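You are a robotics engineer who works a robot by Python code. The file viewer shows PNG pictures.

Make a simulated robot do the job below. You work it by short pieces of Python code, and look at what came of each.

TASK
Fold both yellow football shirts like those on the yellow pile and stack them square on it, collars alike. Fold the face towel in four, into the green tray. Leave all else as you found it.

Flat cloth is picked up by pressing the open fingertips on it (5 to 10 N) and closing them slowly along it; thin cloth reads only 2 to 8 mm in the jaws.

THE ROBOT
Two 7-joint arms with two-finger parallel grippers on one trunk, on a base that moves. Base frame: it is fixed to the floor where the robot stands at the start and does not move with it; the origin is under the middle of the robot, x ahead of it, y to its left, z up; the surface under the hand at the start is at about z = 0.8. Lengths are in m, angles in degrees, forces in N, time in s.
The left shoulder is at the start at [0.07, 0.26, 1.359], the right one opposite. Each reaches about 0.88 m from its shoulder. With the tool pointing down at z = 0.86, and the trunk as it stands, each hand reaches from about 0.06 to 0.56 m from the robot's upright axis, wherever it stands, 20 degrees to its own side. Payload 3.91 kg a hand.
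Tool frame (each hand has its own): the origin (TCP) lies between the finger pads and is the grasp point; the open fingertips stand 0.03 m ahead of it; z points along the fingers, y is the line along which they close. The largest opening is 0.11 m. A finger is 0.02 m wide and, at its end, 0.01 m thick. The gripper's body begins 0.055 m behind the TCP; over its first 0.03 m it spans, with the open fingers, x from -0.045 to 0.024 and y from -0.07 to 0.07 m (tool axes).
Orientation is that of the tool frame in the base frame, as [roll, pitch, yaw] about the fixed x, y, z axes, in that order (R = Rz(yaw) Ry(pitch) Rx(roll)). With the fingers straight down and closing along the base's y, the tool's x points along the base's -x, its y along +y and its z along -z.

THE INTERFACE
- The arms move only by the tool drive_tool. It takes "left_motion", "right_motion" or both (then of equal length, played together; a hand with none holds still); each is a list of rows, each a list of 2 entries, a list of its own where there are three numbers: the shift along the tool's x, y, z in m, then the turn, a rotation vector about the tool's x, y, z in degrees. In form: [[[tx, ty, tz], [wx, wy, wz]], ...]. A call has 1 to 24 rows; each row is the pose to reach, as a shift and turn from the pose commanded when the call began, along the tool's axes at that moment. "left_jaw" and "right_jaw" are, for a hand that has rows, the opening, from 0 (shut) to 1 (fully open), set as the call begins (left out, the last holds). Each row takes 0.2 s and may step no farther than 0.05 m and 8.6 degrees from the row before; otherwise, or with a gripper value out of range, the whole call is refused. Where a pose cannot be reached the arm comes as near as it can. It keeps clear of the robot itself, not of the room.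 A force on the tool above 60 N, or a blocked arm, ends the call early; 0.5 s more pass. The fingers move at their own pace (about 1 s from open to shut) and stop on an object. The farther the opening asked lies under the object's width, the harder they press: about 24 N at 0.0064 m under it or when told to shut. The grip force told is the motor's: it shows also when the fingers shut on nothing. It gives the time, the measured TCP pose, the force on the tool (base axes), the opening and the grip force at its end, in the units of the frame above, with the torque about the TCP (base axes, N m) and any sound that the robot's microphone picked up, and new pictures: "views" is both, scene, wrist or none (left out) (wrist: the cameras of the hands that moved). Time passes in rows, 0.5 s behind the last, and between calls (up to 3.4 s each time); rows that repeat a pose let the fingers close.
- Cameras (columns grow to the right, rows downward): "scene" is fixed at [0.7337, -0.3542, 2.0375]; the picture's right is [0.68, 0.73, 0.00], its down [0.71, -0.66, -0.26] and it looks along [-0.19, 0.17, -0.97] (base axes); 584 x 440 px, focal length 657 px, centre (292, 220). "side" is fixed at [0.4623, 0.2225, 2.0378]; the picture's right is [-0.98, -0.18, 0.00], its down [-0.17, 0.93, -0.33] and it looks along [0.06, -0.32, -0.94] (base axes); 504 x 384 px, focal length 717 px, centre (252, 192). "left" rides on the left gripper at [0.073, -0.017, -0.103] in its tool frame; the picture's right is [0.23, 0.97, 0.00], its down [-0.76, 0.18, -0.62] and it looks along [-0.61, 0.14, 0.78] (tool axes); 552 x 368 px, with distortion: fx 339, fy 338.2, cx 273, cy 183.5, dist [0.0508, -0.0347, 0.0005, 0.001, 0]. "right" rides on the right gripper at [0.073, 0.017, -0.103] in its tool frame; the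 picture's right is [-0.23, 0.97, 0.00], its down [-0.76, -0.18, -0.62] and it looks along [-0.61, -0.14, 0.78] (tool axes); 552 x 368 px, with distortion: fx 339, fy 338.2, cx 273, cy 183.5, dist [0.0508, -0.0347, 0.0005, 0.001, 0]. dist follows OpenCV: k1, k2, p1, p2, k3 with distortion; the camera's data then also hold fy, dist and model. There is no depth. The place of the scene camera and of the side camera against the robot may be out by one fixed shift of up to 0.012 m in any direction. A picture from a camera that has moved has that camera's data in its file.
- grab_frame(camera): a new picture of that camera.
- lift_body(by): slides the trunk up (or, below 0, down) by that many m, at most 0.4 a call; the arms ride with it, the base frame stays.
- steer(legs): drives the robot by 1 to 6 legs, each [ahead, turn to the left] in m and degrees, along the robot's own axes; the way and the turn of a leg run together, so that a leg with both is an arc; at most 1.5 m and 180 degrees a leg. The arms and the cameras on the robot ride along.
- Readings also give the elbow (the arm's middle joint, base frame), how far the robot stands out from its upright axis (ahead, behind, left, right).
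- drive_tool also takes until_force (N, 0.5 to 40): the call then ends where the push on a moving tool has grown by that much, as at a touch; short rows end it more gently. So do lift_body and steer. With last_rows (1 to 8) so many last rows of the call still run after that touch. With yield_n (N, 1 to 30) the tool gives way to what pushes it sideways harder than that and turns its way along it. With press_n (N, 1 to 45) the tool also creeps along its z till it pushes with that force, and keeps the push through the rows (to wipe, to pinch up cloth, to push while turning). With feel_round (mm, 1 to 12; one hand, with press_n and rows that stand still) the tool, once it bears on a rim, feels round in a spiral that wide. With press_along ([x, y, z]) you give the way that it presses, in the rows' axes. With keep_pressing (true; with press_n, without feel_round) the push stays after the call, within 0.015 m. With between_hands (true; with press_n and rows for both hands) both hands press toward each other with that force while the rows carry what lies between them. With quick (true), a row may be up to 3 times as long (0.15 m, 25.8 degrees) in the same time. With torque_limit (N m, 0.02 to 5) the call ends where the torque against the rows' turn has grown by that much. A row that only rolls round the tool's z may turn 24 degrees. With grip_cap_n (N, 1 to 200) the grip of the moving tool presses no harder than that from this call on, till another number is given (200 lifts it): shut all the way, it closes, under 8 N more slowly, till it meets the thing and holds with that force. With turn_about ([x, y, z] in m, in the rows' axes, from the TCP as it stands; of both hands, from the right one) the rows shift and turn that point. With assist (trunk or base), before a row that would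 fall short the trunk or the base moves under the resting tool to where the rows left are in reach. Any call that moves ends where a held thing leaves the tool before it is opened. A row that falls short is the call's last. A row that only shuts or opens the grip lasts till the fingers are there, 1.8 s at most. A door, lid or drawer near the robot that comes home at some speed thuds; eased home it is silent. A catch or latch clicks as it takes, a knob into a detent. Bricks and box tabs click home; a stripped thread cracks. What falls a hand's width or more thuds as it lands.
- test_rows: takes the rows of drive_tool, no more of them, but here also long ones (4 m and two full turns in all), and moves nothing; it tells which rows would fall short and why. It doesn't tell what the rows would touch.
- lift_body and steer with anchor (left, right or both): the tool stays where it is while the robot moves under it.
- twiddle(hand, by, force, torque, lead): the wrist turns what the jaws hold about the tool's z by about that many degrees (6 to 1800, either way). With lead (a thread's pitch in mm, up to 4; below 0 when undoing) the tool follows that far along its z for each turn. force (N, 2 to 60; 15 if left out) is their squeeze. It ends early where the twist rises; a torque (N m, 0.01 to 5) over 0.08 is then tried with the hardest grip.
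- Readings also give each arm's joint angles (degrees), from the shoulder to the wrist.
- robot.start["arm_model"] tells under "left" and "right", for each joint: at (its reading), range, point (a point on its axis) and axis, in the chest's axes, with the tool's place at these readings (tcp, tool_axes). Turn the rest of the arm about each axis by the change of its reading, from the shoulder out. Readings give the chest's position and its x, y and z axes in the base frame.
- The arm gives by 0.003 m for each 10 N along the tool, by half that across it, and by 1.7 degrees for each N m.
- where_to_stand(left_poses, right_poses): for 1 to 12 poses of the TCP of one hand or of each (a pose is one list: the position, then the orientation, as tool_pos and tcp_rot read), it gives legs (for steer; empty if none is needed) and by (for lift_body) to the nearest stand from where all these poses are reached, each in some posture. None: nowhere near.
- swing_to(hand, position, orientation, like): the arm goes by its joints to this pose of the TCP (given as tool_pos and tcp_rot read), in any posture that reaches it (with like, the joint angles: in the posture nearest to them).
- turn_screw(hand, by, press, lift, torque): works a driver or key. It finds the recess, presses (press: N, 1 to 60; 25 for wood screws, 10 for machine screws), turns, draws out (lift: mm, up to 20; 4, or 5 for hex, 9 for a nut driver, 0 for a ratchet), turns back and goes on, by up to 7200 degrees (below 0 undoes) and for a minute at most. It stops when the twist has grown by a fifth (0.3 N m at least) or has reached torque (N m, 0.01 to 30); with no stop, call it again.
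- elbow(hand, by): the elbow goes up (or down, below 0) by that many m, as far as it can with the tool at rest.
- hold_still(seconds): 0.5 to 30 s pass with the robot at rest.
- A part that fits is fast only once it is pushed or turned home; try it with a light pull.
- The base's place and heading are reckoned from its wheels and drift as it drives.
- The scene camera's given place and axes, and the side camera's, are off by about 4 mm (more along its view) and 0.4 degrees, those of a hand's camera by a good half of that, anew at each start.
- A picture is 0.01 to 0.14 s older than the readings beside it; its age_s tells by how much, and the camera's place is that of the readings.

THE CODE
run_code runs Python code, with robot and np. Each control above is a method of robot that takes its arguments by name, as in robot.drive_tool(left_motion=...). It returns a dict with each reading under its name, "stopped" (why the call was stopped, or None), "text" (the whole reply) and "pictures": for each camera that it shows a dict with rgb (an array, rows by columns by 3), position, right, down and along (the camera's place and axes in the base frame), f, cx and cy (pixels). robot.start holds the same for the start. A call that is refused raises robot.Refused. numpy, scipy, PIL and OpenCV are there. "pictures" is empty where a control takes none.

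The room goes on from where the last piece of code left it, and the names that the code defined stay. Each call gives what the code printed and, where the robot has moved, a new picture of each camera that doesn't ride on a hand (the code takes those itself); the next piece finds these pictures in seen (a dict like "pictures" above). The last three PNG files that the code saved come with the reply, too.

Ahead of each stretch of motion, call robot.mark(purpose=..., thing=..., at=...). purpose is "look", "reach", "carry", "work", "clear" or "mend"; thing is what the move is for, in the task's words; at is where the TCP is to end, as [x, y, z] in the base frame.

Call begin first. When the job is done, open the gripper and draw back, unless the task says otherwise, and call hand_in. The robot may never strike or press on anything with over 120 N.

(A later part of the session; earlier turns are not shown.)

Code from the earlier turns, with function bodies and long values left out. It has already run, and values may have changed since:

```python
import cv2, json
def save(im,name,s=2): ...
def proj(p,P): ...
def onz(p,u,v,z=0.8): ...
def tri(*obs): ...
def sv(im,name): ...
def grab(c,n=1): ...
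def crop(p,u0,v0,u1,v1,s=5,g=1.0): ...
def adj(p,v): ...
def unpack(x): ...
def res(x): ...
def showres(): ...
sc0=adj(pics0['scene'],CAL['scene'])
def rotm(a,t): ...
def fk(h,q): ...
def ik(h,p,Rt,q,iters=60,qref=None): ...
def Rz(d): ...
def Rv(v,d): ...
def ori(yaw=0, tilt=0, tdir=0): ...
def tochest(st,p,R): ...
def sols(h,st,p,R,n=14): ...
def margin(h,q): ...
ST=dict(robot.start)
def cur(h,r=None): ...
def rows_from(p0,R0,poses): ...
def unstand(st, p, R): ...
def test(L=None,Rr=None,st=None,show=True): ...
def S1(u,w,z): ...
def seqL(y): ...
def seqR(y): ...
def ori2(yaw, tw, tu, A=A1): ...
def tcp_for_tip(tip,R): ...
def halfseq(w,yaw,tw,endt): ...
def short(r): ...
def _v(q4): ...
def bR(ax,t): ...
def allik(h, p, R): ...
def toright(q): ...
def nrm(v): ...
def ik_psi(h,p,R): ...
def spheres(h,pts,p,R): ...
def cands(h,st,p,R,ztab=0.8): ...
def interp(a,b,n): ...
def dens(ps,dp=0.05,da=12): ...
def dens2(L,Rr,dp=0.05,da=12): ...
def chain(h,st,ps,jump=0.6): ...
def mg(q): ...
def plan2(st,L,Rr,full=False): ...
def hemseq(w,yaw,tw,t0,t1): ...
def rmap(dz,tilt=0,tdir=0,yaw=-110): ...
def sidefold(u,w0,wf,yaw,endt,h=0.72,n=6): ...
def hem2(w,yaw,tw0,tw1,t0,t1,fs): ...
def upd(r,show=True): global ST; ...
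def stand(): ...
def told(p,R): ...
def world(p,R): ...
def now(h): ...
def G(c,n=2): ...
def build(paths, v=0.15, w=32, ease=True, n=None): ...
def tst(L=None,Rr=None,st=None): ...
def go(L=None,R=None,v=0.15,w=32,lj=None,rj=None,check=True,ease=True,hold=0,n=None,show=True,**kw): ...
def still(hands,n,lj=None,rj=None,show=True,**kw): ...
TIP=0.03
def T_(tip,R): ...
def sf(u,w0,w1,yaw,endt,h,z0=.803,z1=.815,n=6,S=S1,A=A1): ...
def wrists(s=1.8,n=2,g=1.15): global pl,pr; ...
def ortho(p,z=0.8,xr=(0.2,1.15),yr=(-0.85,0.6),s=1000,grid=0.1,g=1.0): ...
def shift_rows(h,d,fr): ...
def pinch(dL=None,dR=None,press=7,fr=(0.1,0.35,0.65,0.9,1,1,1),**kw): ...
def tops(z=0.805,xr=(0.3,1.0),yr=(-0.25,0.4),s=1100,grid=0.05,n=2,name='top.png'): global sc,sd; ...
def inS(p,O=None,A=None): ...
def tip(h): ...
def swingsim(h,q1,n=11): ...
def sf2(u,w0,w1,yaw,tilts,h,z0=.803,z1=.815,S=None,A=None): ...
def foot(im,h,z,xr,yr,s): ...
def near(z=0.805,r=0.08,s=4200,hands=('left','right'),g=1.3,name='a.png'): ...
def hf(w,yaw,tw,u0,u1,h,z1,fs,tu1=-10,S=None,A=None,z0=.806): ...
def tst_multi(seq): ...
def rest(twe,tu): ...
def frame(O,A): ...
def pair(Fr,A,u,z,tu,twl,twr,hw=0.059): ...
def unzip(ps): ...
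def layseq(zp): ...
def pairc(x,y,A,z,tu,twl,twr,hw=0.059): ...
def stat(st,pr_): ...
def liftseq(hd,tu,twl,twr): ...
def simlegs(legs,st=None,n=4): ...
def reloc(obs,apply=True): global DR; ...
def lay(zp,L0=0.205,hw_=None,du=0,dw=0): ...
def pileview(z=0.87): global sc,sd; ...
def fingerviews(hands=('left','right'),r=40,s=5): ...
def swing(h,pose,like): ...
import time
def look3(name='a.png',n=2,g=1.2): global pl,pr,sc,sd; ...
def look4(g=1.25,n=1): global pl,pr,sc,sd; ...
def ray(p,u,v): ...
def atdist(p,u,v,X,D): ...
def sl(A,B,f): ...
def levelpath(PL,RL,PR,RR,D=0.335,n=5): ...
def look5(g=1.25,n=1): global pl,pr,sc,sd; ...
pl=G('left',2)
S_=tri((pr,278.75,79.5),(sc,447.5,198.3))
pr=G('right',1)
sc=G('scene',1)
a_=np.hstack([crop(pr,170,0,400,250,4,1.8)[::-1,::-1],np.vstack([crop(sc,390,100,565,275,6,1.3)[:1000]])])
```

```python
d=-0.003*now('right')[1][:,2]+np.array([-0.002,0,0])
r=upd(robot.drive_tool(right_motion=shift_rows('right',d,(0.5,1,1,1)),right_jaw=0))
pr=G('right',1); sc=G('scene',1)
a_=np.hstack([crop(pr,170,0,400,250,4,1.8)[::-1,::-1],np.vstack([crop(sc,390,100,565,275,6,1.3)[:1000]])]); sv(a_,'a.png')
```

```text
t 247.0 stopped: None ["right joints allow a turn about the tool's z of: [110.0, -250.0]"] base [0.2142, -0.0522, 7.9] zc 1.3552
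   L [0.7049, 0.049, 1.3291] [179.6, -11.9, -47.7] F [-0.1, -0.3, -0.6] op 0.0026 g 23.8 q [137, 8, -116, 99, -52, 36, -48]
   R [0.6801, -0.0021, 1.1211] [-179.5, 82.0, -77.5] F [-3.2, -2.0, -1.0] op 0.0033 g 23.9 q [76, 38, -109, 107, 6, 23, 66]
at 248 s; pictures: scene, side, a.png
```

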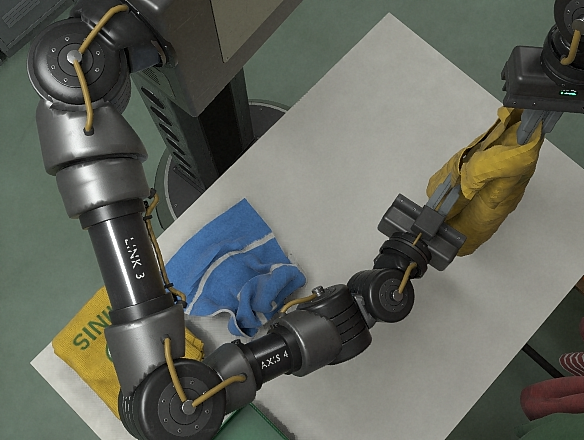

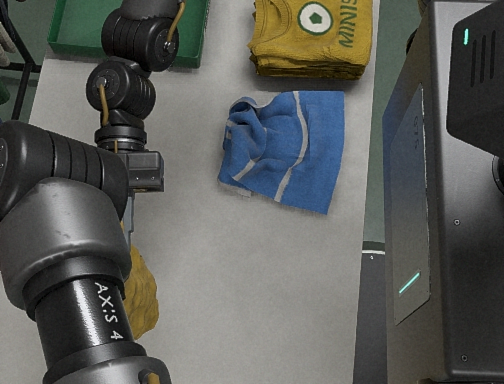

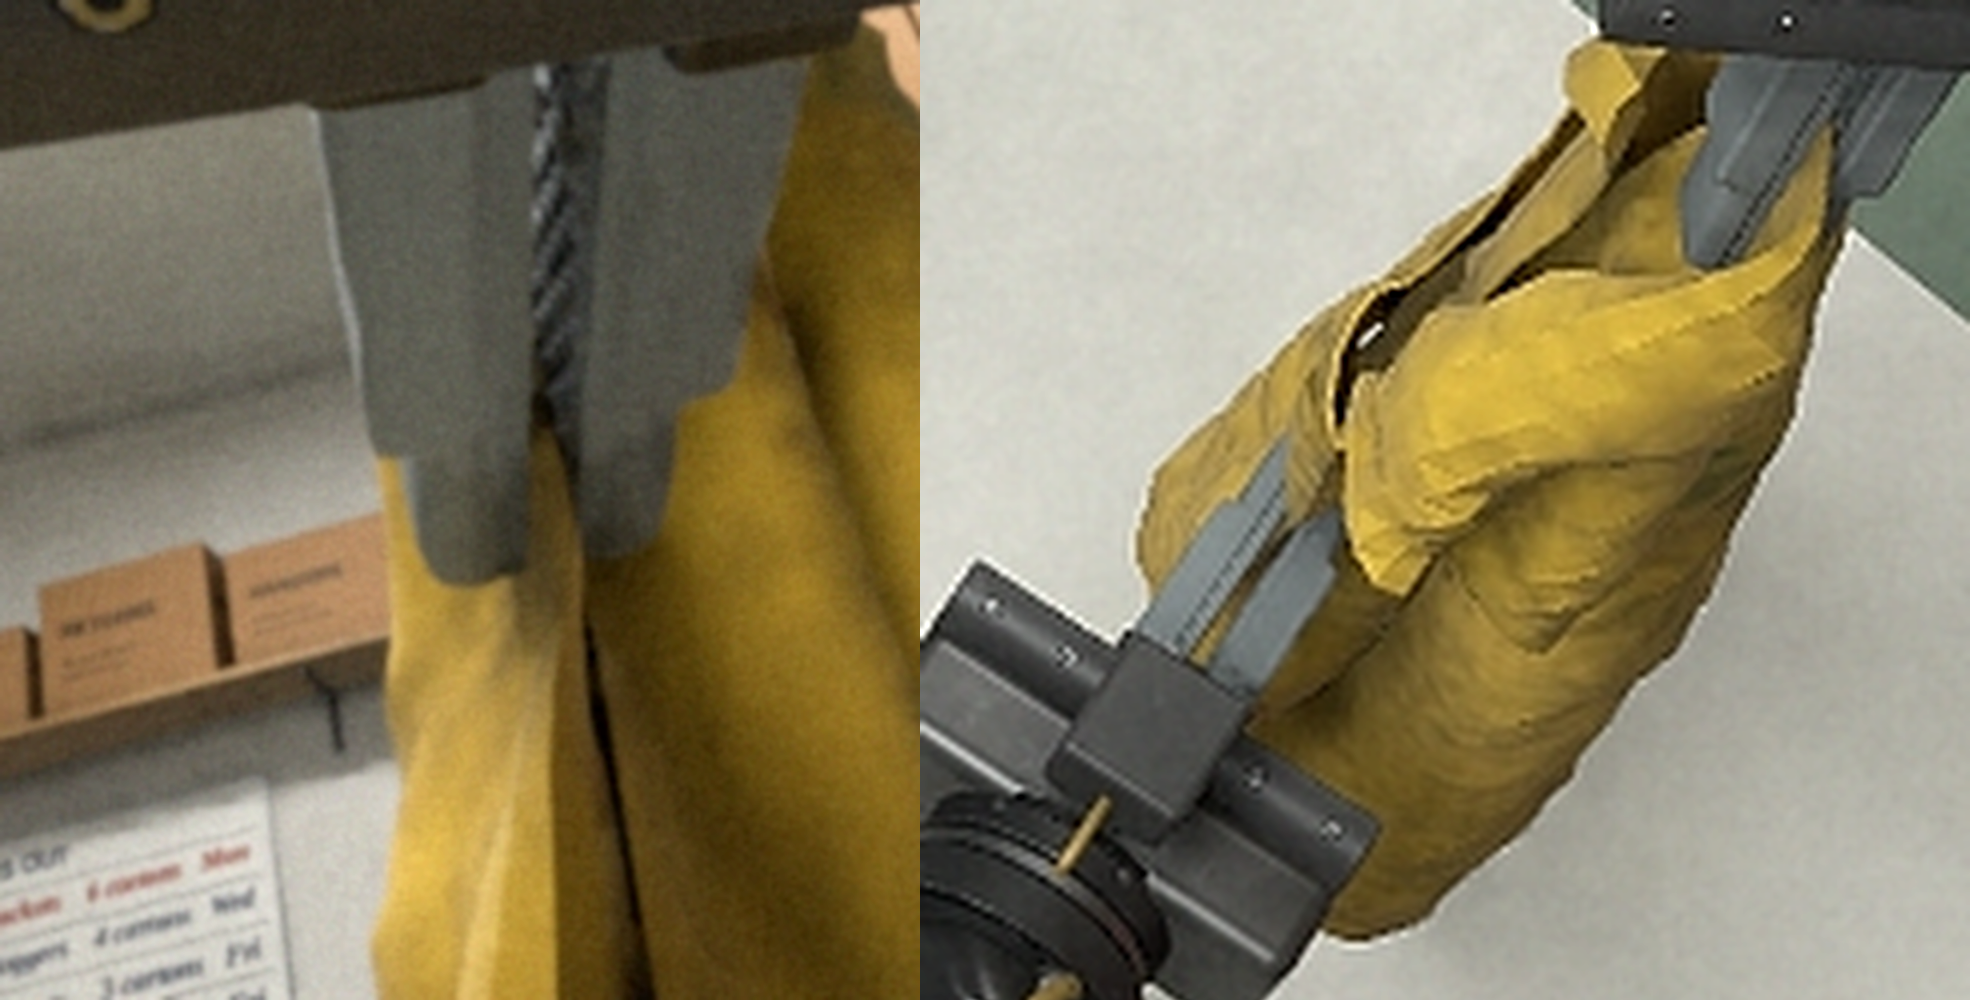

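```python
import linecache
ks=[k for k in linecache.cache if not k.endswith('.py')]
out=''
for k in ks:
    src=''.join(linecache.cache[k][2])
    if 'robot.mark' in src and int(k[4:])<48:
        out+='#### '+k+'\n'+src[:1500]+'\n'
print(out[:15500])
```

```text
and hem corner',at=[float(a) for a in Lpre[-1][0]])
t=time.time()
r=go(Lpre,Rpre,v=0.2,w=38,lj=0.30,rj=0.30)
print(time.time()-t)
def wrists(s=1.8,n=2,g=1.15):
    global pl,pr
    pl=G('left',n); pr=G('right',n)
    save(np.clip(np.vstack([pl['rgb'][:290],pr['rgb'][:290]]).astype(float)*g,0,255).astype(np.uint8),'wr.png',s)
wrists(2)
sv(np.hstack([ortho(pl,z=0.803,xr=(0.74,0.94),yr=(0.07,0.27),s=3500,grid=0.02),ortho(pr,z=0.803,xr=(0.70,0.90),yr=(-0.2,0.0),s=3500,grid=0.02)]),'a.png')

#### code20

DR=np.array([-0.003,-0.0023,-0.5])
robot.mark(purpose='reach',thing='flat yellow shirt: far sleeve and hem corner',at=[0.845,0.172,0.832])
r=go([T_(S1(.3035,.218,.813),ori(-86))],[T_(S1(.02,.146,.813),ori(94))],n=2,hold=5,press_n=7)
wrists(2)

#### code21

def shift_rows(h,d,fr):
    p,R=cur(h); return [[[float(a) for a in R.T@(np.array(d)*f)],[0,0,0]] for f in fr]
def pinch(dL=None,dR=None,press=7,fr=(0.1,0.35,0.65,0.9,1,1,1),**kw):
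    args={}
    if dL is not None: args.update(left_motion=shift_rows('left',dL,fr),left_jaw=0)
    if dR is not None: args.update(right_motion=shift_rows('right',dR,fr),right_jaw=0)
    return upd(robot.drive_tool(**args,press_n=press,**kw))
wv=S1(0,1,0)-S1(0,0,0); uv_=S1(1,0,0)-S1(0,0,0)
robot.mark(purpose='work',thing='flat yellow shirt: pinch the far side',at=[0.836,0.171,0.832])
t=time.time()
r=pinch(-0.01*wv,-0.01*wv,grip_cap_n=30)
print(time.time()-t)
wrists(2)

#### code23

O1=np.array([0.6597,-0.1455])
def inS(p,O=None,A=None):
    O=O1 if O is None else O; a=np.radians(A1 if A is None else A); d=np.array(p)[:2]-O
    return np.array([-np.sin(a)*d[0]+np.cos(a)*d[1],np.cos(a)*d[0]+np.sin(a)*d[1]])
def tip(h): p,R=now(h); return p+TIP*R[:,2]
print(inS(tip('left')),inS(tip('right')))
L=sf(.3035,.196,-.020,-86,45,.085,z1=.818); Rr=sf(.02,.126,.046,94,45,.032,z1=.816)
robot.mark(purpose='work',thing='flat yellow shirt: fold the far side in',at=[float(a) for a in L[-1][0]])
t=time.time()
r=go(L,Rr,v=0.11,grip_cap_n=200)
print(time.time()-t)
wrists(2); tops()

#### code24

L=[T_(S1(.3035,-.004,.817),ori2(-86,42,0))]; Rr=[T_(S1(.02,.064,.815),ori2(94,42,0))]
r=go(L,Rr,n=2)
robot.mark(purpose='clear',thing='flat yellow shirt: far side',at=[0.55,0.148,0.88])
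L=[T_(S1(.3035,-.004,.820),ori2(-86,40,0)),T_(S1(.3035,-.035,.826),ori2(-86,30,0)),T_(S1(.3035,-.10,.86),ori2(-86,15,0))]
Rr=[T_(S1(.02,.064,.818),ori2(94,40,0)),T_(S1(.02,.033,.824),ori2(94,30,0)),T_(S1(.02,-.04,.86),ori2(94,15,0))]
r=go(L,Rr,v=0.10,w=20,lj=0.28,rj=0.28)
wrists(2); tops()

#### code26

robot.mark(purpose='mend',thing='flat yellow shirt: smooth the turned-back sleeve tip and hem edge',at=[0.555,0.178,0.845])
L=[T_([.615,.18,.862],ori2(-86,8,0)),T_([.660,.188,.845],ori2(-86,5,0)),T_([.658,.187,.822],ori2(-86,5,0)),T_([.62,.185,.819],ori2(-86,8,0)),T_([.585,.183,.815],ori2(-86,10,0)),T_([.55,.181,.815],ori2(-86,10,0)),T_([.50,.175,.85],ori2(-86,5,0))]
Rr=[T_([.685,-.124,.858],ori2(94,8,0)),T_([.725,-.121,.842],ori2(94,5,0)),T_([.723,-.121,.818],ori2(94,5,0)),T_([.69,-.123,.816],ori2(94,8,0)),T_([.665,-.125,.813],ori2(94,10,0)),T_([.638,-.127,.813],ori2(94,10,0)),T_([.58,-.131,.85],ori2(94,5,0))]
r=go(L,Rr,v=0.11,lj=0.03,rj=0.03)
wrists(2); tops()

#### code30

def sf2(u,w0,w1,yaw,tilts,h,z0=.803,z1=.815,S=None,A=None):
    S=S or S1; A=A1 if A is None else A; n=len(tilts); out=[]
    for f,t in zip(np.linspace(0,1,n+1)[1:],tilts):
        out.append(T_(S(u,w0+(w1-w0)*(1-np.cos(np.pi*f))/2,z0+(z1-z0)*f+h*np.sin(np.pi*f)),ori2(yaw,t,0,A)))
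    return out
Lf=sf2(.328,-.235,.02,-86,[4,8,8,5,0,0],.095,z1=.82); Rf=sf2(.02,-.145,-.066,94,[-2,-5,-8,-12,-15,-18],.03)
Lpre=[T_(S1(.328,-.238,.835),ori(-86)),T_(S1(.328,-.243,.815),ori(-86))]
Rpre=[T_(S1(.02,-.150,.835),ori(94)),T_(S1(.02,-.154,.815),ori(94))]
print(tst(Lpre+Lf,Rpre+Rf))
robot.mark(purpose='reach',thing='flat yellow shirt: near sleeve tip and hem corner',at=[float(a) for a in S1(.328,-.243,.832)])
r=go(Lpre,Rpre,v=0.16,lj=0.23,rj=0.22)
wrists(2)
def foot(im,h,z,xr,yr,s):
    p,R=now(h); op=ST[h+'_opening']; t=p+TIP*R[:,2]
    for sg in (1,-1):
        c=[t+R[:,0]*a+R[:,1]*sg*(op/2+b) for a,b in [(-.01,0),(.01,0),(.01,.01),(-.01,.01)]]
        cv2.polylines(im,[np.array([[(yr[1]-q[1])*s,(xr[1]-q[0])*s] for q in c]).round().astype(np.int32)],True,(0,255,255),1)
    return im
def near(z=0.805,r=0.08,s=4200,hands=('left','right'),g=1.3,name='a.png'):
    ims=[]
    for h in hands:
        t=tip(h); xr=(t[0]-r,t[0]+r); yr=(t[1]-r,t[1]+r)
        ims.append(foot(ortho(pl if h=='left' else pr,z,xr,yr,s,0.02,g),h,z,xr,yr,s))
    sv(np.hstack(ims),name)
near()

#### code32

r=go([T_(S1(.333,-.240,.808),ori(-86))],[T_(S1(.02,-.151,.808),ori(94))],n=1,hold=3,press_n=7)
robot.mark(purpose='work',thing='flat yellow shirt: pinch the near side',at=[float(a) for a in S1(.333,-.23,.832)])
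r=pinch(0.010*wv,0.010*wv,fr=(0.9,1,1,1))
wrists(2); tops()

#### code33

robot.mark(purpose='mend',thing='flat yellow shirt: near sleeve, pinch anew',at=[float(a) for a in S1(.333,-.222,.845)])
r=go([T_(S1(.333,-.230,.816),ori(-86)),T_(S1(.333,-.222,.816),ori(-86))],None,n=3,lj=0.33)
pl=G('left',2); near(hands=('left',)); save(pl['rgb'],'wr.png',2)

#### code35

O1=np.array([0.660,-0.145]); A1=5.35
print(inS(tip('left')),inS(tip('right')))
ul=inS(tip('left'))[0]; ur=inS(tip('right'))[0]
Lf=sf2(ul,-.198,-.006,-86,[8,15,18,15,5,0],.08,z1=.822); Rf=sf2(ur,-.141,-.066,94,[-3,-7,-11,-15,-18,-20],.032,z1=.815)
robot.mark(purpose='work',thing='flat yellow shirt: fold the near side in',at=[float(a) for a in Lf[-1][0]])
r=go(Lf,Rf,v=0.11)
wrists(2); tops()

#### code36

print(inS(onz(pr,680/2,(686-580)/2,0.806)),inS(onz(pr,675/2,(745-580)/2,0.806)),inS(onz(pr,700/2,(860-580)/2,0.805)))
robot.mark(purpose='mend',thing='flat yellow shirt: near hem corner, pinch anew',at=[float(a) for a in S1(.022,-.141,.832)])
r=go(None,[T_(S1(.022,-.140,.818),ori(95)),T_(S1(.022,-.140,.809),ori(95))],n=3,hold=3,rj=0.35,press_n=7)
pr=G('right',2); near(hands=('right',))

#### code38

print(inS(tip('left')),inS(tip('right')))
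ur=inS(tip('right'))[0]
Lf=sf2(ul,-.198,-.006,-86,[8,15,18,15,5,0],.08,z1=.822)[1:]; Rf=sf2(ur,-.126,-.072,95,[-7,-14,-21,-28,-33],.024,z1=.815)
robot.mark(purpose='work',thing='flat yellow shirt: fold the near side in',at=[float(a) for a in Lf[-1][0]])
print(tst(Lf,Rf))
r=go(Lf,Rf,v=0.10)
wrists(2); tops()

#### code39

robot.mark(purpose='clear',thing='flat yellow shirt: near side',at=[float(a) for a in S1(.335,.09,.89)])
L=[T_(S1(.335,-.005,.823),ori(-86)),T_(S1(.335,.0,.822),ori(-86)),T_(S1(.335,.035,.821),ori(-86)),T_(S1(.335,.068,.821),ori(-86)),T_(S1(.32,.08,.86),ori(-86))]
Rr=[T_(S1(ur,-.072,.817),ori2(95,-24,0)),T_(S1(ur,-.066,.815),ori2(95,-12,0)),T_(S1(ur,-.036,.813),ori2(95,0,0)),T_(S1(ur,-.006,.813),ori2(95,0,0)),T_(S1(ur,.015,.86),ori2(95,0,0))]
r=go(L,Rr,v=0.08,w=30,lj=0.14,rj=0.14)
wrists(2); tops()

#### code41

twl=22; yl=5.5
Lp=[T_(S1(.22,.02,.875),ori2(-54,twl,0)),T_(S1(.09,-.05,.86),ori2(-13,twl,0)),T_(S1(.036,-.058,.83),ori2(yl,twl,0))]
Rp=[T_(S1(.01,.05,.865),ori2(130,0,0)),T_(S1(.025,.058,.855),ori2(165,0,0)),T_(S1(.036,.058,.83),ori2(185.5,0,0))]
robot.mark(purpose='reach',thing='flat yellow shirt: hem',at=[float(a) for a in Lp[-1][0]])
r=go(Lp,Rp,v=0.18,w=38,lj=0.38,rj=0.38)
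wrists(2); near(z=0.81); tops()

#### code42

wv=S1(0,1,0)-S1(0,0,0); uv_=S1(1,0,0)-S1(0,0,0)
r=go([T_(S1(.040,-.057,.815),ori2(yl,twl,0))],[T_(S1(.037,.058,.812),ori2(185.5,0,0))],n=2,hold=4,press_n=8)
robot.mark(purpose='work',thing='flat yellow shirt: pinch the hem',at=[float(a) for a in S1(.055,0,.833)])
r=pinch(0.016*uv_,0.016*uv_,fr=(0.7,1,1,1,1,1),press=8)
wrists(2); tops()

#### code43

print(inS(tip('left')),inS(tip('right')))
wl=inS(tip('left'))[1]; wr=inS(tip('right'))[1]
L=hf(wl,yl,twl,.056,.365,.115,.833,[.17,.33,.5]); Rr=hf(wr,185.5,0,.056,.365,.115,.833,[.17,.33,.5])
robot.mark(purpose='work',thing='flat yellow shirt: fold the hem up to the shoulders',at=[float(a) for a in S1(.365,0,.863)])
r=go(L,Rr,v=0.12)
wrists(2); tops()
at 248 s; pictures: none, as the robot has not moved
```

```python
out=''
for k in ks:
    src=''.join(linecache.cache[k][2])
    if ('robot.mark' in src or 'steer(' in src) and 43<int(k[4:])<68:
        out+='#### '+k+'\n'+src[:1500]+'\n'
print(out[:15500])
```

```text
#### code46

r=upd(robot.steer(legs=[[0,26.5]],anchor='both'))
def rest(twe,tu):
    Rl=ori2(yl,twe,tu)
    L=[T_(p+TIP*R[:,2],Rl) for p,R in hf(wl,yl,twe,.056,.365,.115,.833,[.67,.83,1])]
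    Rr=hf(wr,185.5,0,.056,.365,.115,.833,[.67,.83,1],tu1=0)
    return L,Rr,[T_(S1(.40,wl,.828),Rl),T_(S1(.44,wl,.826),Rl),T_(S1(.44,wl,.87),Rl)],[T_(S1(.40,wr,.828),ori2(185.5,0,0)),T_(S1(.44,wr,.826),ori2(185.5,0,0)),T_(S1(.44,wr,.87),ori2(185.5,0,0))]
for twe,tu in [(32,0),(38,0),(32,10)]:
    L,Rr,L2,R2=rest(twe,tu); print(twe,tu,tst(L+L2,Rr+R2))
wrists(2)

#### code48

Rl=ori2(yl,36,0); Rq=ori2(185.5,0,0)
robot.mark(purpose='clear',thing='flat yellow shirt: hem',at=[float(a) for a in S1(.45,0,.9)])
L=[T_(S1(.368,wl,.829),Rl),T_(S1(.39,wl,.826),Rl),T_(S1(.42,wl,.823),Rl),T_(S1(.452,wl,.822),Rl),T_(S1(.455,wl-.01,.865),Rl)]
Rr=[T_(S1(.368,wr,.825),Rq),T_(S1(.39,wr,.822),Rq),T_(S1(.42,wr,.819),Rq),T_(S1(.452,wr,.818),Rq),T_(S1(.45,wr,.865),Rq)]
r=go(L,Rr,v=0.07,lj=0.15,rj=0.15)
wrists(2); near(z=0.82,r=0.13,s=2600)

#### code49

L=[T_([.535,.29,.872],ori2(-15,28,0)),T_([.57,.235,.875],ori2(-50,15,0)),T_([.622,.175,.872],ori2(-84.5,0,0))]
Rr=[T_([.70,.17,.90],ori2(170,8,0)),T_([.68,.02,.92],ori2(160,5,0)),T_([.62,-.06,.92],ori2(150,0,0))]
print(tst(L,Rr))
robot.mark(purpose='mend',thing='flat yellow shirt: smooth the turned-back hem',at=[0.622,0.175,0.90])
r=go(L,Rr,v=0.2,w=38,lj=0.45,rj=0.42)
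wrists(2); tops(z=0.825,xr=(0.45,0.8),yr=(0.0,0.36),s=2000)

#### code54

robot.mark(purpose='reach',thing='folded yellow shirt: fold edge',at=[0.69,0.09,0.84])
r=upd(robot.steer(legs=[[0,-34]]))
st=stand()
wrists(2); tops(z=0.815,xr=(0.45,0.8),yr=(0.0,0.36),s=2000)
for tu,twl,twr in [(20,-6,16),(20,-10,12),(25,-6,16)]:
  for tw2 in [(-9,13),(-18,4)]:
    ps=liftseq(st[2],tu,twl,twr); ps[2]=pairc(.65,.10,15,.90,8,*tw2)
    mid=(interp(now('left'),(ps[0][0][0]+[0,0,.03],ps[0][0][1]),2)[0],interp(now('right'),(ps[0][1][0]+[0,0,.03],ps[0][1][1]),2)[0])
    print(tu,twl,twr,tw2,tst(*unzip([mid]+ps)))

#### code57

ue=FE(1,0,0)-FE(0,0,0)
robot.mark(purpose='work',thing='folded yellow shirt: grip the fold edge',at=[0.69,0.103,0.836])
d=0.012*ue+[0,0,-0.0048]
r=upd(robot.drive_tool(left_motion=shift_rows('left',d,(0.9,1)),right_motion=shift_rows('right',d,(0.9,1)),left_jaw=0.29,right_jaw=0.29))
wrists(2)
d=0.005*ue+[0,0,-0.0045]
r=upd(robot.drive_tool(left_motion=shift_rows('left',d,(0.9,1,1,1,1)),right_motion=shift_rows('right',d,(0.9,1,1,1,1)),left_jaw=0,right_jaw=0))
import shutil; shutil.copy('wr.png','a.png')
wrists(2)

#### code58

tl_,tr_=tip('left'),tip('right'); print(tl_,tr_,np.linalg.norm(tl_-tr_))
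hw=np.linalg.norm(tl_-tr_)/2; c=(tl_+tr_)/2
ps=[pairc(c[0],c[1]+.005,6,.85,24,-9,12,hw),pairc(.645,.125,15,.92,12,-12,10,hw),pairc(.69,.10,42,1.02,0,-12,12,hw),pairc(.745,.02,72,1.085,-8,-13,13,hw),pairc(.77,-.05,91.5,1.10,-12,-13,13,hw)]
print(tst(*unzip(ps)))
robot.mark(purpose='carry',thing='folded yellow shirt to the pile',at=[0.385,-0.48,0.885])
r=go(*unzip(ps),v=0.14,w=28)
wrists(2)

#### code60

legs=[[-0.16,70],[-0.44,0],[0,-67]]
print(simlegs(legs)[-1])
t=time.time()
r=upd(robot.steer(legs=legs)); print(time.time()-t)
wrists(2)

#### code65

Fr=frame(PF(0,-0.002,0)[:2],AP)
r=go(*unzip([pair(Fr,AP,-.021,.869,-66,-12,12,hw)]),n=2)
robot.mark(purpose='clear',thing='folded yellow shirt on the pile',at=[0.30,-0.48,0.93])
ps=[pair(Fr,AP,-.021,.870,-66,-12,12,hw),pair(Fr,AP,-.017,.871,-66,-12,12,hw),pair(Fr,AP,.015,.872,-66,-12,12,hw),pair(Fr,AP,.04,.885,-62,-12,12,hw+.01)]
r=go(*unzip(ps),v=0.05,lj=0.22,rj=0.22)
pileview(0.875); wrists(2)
at 248 s; pictures: none, as the robot has not moved
```

```python
sc=G('scene',2); sd=G('side',2); pl=G('left',2)
print(onz(sc0,389,13),onz(sc0,583,170),onz(sc0,583,275),onz(sc0,446,439),onz(pl,31,38))
from matplotlib.path import Path as MP
```

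```text
[0.299  0.3195 0.8   ] [0.8094 0.3537 0.8   ] [0.9481 0.1933 0.8   ] [ 0.977  -0.2125  0.8   ] [0.9285 0.3543 0.8   ]
Traceback (most recent call last):
  File "code124", line 3, in <module>
    from matplotlib.path import Path as MP
ModuleNotFoundError: No module named 'matplotlib'
at 248 s; pictures: none, as the robot has not moved
```

```python
TAB=np.array([[0.299,0.3195],[0.937,0.362],[1.008,-0.64],[0.364,-0.679]],np.float32)
TOW=np.array([[0.395,-0.175],[0.60,-0.185],[0.615,-0.40],[0.40,-0.43]],np.float32)
SH=[(0,.168),(.261,.170),(.247,.206),(.339,.263),(.41,.15),(.446,.055)]
SH=SH+[(u,-w) for u,w in SH[::-1]]
def margin(O,A):
    S=frame(O,A); P=[S(u,w,0)[:2] for u,w in SH]; P=P+[(a+b)/2 for a,b in zip(P,P[1:]+P[:1])]
    m1=min(cv2.pointPolygonTest(TAB,(float(p[0]),float(p[1])),True) for p in P)
    m2=min(-cv2.pointPolygonTest(TOW,(float(p[0]),float(p[1])),True) for p in P)
    return min(m1,m2,min(p[1] for p in P)+0.40)
for A in [5,20,30,40,50,60,70,80,90]:
    res=[]
    for x in np.arange(0.6,0.98,0.01):
        for y in np.arange(-0.3,0.2,0.01):
            res.append((margin([x,y],A),x,y))
    res=np.array(res); b=res[res[:,0].argmax()]; ok=res[res[:,0]>0.02]
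    print(A,b.round(3),'centre',frame(b[1:],A)(.22,0,0)[:2].round(2), 'nearest ok',ok[np.argmin(np.hypot(ok[:,1]-.2,ok[:,2]+.05))].round(3) if len(ok) else None)
```

```text
5 [ 0.027  0.68  -0.13 ] centre [0.66 0.09] nearest ok [ 0.021  0.62  -0.13 ]
20 [ 0.026  0.79  -0.22 ] centre [ 0.71 -0.01] nearest ok [ 0.023  0.78  -0.12 ]
30 [ 0.033  0.79  -0.17 ] centre [0.68 0.02] nearest ok [ 0.024  0.77  -0.11 ]
40 [ 0.045  0.79  -0.13 ] centre [0.65 0.04] nearest ok [ 0.02  0.76 -0.1 ]
50 [ 0.032  0.82  -0.11 ] centre [0.65 0.03] nearest ok [ 0.026  0.78  -0.1  ]
60 [ 0.028  0.84  -0.09 ] centre [0.65 0.02] nearest ok [ 0.023  0.78  -0.08 ]
70 [ 0.014  0.79  -0.04 ] centre [0.58 0.04] nearest ok None
80 [0.004 0.77  0.01 ] centre [0.55 0.05] nearest ok None
90 [0.   0.94 0.07] centre [0.72 0.07] nearest ok None
at 248 s; pictures: none, as the robot has not moved
```

```python
def ops(O,A):
    S=frame(O,A); D={}
    D['lay0']=pair(S,A,0.02,1.26,0,-12,12,.13)
    D['lay1']=pair(S,A,0.15,1.06,-10,-12,12,.13)
    D['lay2']=pair(S,A,0.38,0.82,-30,-12,12,.13)
    D['lay2v']=pair(S,A,0.38,0.82,0,-12,12,.13)
    yl,yr=A-91,A+89
    D['far0']=(T_(S(.32,.225,.803),ori(yl)),T_(S(.022,.141,.803),ori(yr)))
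    D['far1']=(T_(S(.32,-.02,.82),ori2(yl,10,0,A)),T_(S(.022,.06,.815),ori2(yr,20,0,A)))
    D['near0']=(T_(S(.32,-.225,.803),ori(yl)),T_(S(.022,-.141,.803),ori(yr)))
    D['near1']=(T_(S(.32,.02,.82),ori2(yl,0,0,A)),T_(S(.022,-.06,.815),ori2(yr,-20,0,A)))
    D['hem0']=pair(S,A,.04,.805,0,-11,11)
    D['hem1']=pair(S,A,.21,.93,0,-11,11)
    D['hem2']=pair(S,A,.44,.825,0,-11,11)
    D['scoop']=pair(S,A,.23,.815,30,-8,13)
    return D
t=time.time()
for O,A in [([0.79,-0.13],40),([0.80,-0.105],50)]:
    D=ops(O,A); print(O,A); hs=[-45,-30,-15,0,15,30]
    print('      ',hs)
    for k,v in D.items():
        print('%6s'%k,[int(stat((0.214,-0.052,h,1.34),v)) for h in hs])
print(time.time()-t)
```

```text
[0.79, -0.13] 40
       [-45, -30, -15, 0, 15, 30]
Traceback (most recent call last):
  File "code52", line 4, in stat
    a=cands('left',st,*pr_[0]); b=cands('right',st,*pr_[1])
  File "code12", line 37, in cands
    pc,Rc=tochest(st,p,R); a=allik(h,pc,Rc); b=ik_psi(h,pc,Rc)
                             ~~~~~^^^^^^^^^
  File "code10", line 24, in allik
    g7,g6=np.meshgrid(Q7,Q6,indexing='ij'); f=ev(g7,g6)[0]
                                              ~~^^^^^^^
  File "code10", line 21, in ev
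    W5=W6+0.0776*R5[...,2]; v=SH-W5; d=np.linalg.norm(v,axis=-1)
                              ~~^~~
ValueError: operands could not be broadcast together with shapes (12,2) (77,47,3)
at 248 s; pictures: none, as the robot has not moved
```

```python
SHIRT=SH
import re
SH=np.array([0.0698,0.2603,0.])
def margin(O,A):
    S=frame(O,A); P=[S(u,w,0)[:2] for u,w in SHIRT]; P=P+[(a+b)/2 for a,b in zip(P,P[1:]+P[:1])]
    m1=min(cv2.pointPolygonTest(TAB,(float(p[0]),float(p[1])),True) for p in P)
    m2=min(-cv2.pointPolygonTest(TOW,(float(p[0]),float(p[1])),True) for p in P)
    return min(m1,m2,min(p[1] for p in P)+0.40)
t=time.time()
for O,A in [([0.79,-0.13],40),([0.80,-0.105],50)]:
    D=ops(O,A); print(O,A); hs=[-45,-30,-15,0,15,30]
    print('      ',hs)
    for k,v in D.items():
        print('%6s'%k,[int(stat((0.214,-0.052,h,1.34),v)) for h in hs])
print(time.time()-t)
```

```text
[0.79, -0.13] 40
       [-45, -30, -15, 0, 15, 30]
  lay0 [-1, 10, 4, -1, -1, -1]
  lay1 [-1, -1, 7, -1, -1, -1]
  lay2 [-1, -1, -1, -1, -1, -1]
 lay2v [2, 6, 11, 16, 14, 12]
  far0 [-1, -1, -1, -1, 19, -1]
  far1 [-1, -1, 4, 17, 18, 11]
 near0 [-1, 4, 8, 3, 5, -1]
 near1 [-1, -1, -1, 7, 19, 14]
  hem0 [-1, -1, 20, 5, -1, -1]
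  hem1 [-1, -1, 5, 12, -1, -1]
  hem2 [-1, -1, -1, 3, 11, 13]
 scoop [-1, -1, 13, 2, -1, -1]
[0.8, -0.105] 50
       [-45, -30, -15, 0, 15, 30]
  lay0 [-1, 12, 10, -1, -1, -1]
  lay1 [-1, 3, 13, 5, -1, -1]
  lay2 [-1, 3, 4, -1, -1, -1]
 lay2v [7, 11, 17, 16, 15, 14]
  far0 [-1, -1, -1, -1, 14, 15]
  far1 [-1, -1, -1, 8, 14, 7]
 near0 [-1, 1, 8, 6, 5, 5]
 near1 [-1, -1, -1, 11, 17, 14]
  hem0 [-1, -1, 17, 10, -1, -1]
  hem1 [-1, -1, 8, 18, 6, -1]
  hem2 [-1, -1, 4, 10, 15, 12]
 scoop [-1, -1, 17, 9, 2, -1]
1.90055513381958
at 248 s; pictures: none, as the robot has not moved
```

```python
O2=np.array([0.795,-0.11]); A2=48; S2=frame(O2,A2); print(margin(O2,A2))
def layp(tus,twl,twr,hw=.129,S=None,A=None):
    S=S or S2; A=A or A2
    uz=[(-.06,1.25),(-.03,1.18),(.07,1.09),(.18,.99),(.29,.89),(.385,.815)]
    tw=lambda t,i: t[0]+(t[1]-t[0])*i/5
    return [pair(S,A,u,z,tu,tw(twl,i),tw(twr,i),hw) for i,((u,z),tu) in enumerate(zip(uz,tus))]
t=time.time()
for hdg in [-22,-14,-6]:
    st=(0.214,-0.052,hdg,1.354)
    for tus in [(-15,-15,-12,-10,-10,-10),(-25,-22,-18,-15,-18,-22),(0,0,0,0,0,0)]:
        for twl,twr in [((-5,-14),(25,25)),((5,-14),(35,30))]:
            ps=layp(tus,twl,twr); print(hdg,tus[0],twl,twr,[int(stat(st,p)) for p in ps])
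print(time.time()-t)
```

```text
0.035121535040038475
-22 -15 (-5, -14) (25, 25) [21, 22, 22, 10, 22, 16]
-22 -15 (5, -14) (35, 30) [18, 22, 22, 14, 22, 17]
-22 -25 (-5, -14) (25, 25) [26, 27, 18, 6, 19, 8]
-22 -25 (5, -14) (35, 30) [23, 23, 20, 8, 20, 6]
-22 0 (-5, -14) (25, 25) [5, 13, 19, 18, 18, 21]
-22 0 (5, -14) (35, 30) [9, 14, 20, 22, 20, 24]
-14 -15 (-5, -14) (25, 25) [22, 26, 18, 11, 20, 18]
-14 -15 (5, -14) (35, 30) [20, 24, 14, 13, 26, 17]
-14 -25 (-5, -14) (25, 25) [26, 25, 16, 3, 15, 11]
-14 -25 (5, -14) (35, 30) [24, 21, 12, 2, 20, 9]
-14 0 (-5, -14) (25, 25) [-1, 12, 20, 19, 22, 24]
-14 0 (5, -14) (35, 30) [-1, 13, 19, 16, 25, 26]
-6 -15 (-5, -14) (25, 25) [20, 20, 10, -1, 17, 20]
-6 -15 (5, -14) (35, 30) [18, 15, 7, 5, 22, 18]
-6 -25 (-5, -14) (25, 25) [21, 17, 9, -1, 12, 14]
-6 -25 (5, -14) (35, 30) [16, 12, 5, 2, 16, 13]
-6 0 (-5, -14) (25, 25) [-1, -1, 15, 12, 22, 27]
-6 0 (5, -14) (35, 30) [-1, -1, 10, 10, 22, 27]
1.4056107997894287
at 248 s; pictures: none, as the robot has not moved
```

```python
def prerot(pose,dh):
    b=np.array([*ST['robot x, y, heading'][:2],0.]); Q=Rz(dh); return (Q@(pose[0]-b)+b,Q@pose[1])
LAY=layp((-20,-15,-8,-3,-6,-14),(-8,-14),(24,22),hw=.125)
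Rl0=now('left')[1]; Rr0=now('right')[1]; tl0=tip('left'); tr0=tip('right')
eL,eR=[prerot(p,24) for p in LAY[0]]
tp_=lambda p: p[0]+TIP*p[1][:,2]
print(tp_(eL),tp_(eR))
L_,R_=levelpath(tp_(eL),eL[1],tp_(eR),eR[1],n=6)
for a,b in zip(L_,R_): print(tp_(a).round(3),tp_(b).round(3),a[1][:,0].round(2),a[1][:,2].round(2))
print(tst(L_,R_),plan2(stand(),[now('left')]+L_,[now('right')]+R_))
st=stand(); s2=(st[0],st[1],st[2]-24,st[3])
print(tst_multi([(st,a,b) for a,b in zip(L_,R_)]+[(s2,a,b) for a,b in LAY[1:]]))
```

```text
[0.864  0.2316 1.25  ] [ 0.7867 -0.0062  1.25  ]
[0.738 0.076 1.307] [0.691 0.023 1.123] [ 0.87 -0.45  0.21] [ 0.14 -0.19 -0.97]
[0.767 0.112 1.308] [0.707 0.012 1.136] [ 0.97 -0.13  0.19] [ 0.16 -0.22 -0.96]
[0.795 0.15  1.3  ] [ 0.723 -0.001  1.159] [0.97 0.21 0.13] [ 0.18 -0.24 -0.95]
[0.82  0.184 1.283] [ 0.742 -0.009  1.189] [0.85 0.52 0.06] [ 0.21 -0.25 -0.94]
[0.843 0.211 1.265] [ 0.764 -0.011  1.221] [ 0.64  0.77 -0.04] [ 0.25 -0.25 -0.94]
[0.864 0.232 1.25 ] [ 0.787 -0.006  1.25 ] [ 0.35  0.93 -0.13] [ 0.28 -0.24 -0.93]
every row is in reach ('ok', np.float64(0.158), 0, 25, 24)
right : row 11 (row 11: the arm would meet the robot's body; short by 0.112 m and 8.0 degrees; the last pose is in reach with the trunk moved by -0.65 m; )
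at 248 s; pictures: scene, side
```

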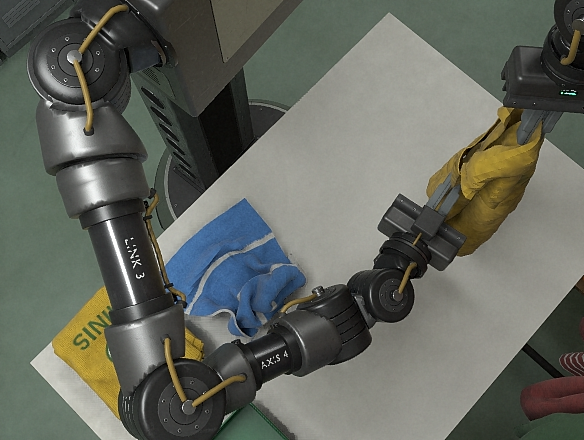

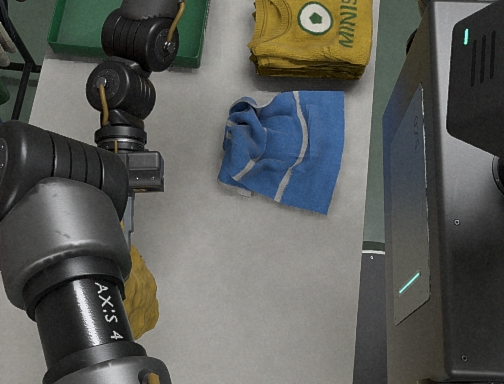

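```python
robot.mark(purpose='work',thing='second yellow football shirt: spread it by both shoulders',at=[0.82,0.11,1.28])
off=np.array([-0.03,-0.01,0.0])
L_,R_=levelpath(tp_(eL)+off,eL[1],tp_(eR)+off,eR[1],n=6)
go(L_,R_,v=0.15,w=36)
```

```text
t 252.7 stopped: None ["left joints allow a turn about the tool's z of: [220.0, -140.0]", "right joints allow a turn about the tool's z of: [50.0, -300.0]"] base [0.2142, -0.0522, 7.9] zc 1.3543
   L [0.8249, 0.2223, 1.2788] [159.6, 8.4, 68.5] F [-5.1, -14.4, 0.6] op 0.0026 g 24.2 q [119, 26, -111, 81, -62, 25, 34]
   R [0.7439, -0.0227, 1.2762] [-157.9, 23.4, -99.0] F [4.5, 13.6, -0.6] op 0.0033 g 23.9 q [130, 15, -113, 116, -54, -1, 124]
at 253 s; pictures: scene, side
```

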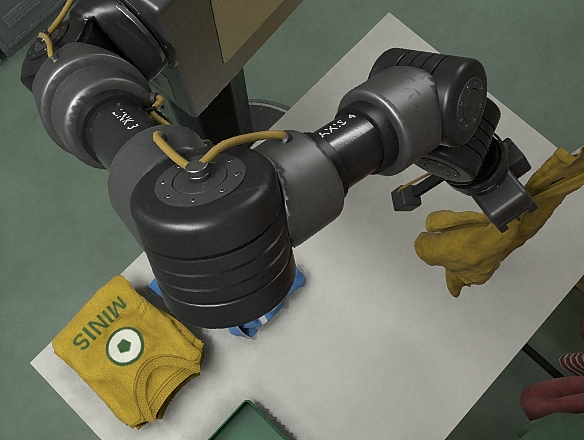

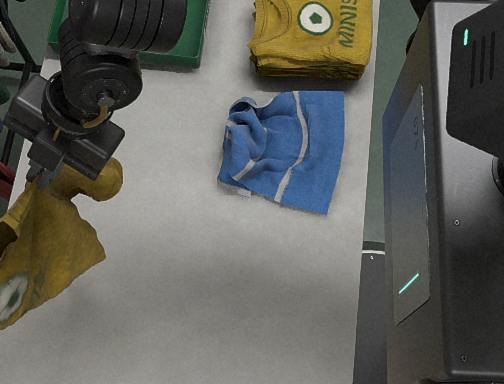

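```python
look5()
```

```text
at 254 s; pictures: a.png, wr.png
```

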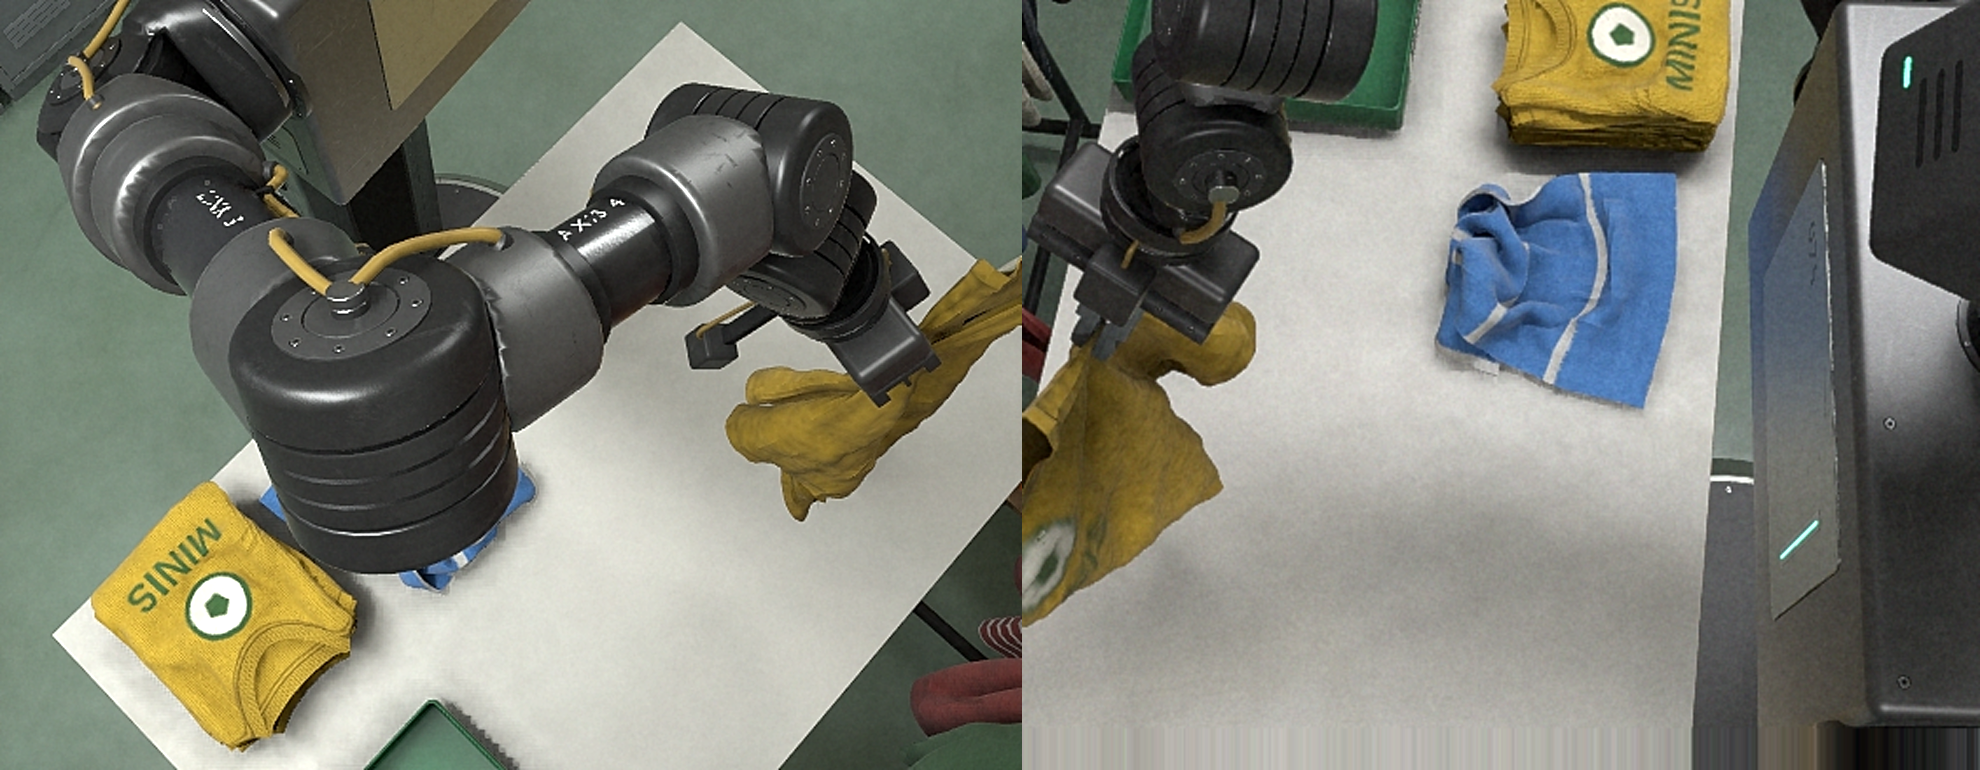

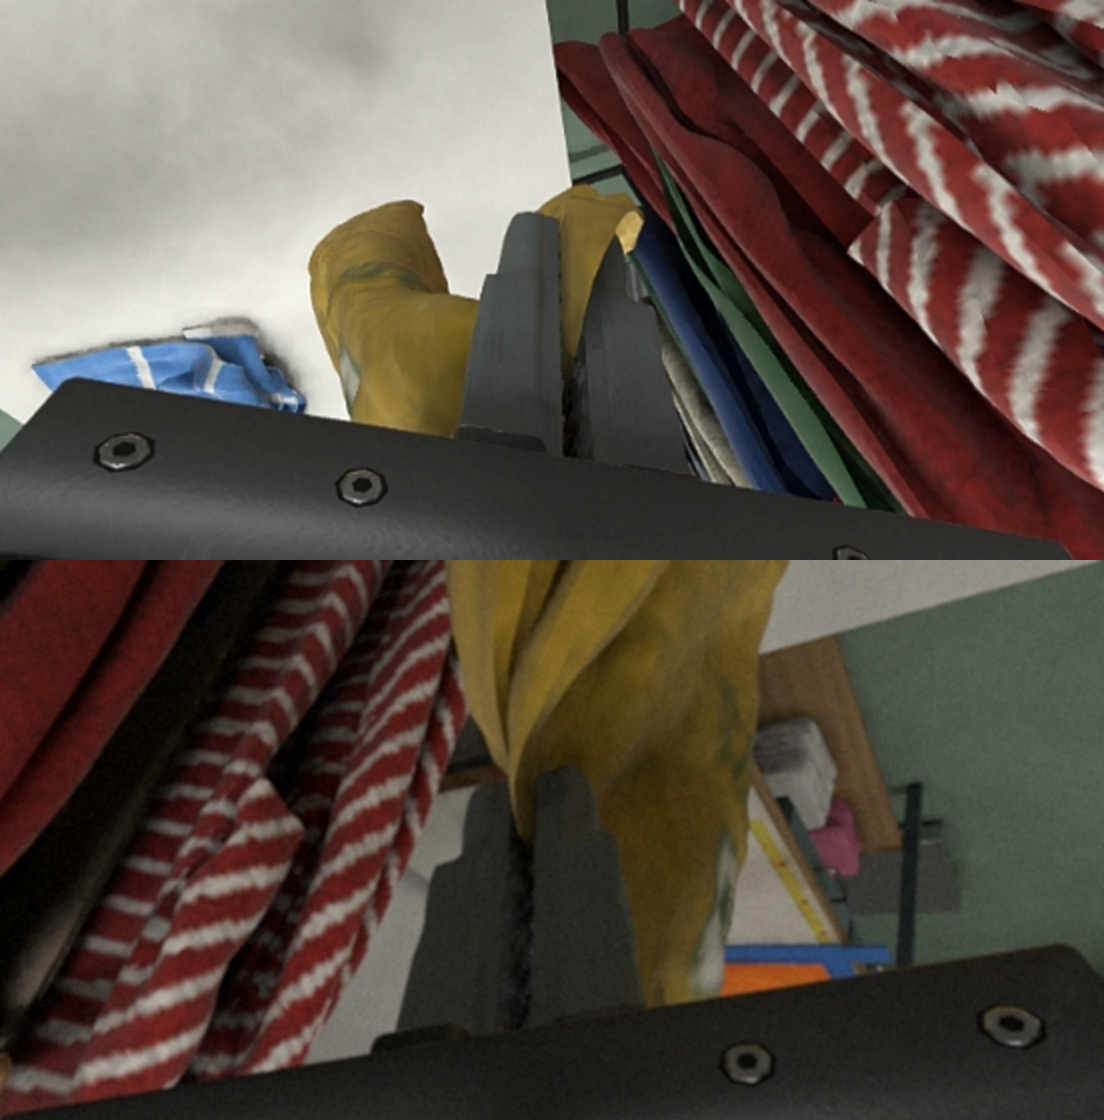

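```python
d=tip('left')-tip('right'); print(np.linalg.norm(d)); d/=np.linalg.norm(d)
pL,RL=now('left'); pR,RR=now('right')
robot.mark(purpose='mend',thing='second yellow football shirt: ease the pull between the shoulders',at=[float(a) for a in pL-0.012*d])
go([(pL-0.013*d,RL)],[(pR+0.013*d,RR)],n=3)
print(np.linalg.norm(tip('left')-tip('right')))
look5()
sv(np.hstack([crop(sc,390,130,584,320,5,1.4),crop(sd,0,140,190,330,5,1.6)]),'b.png')
```

```text
0.24064134521805128
t 254.8 stopped: None ["left joints allow a turn about the tool's z of: [220.0, -140.0]", "right joints allow a turn about the tool's z of: [50.0, -300.0]"] base [0.2142, -0.0522, 7.9] zc 1.3543
   L [0.8216, 0.2145, 1.2783] [159.7, 7.7, 69.0] F [-1.6, -4.5, 0.2] op 0.0026 g 23.8 q [119, 26, -110, 83, -63, 23, 36]
   R [0.7478, -0.014, 1.2758] [-158.0, 22.7, -99.3] F [1.3, 4.3, -0.8] op 0.0033 g 24.3 q [129, 13, -113, 114, -54, 0, 124]
0.22350218712725792
at 256 s; pictures: scene, side, a.png, wr.png, b.png
```

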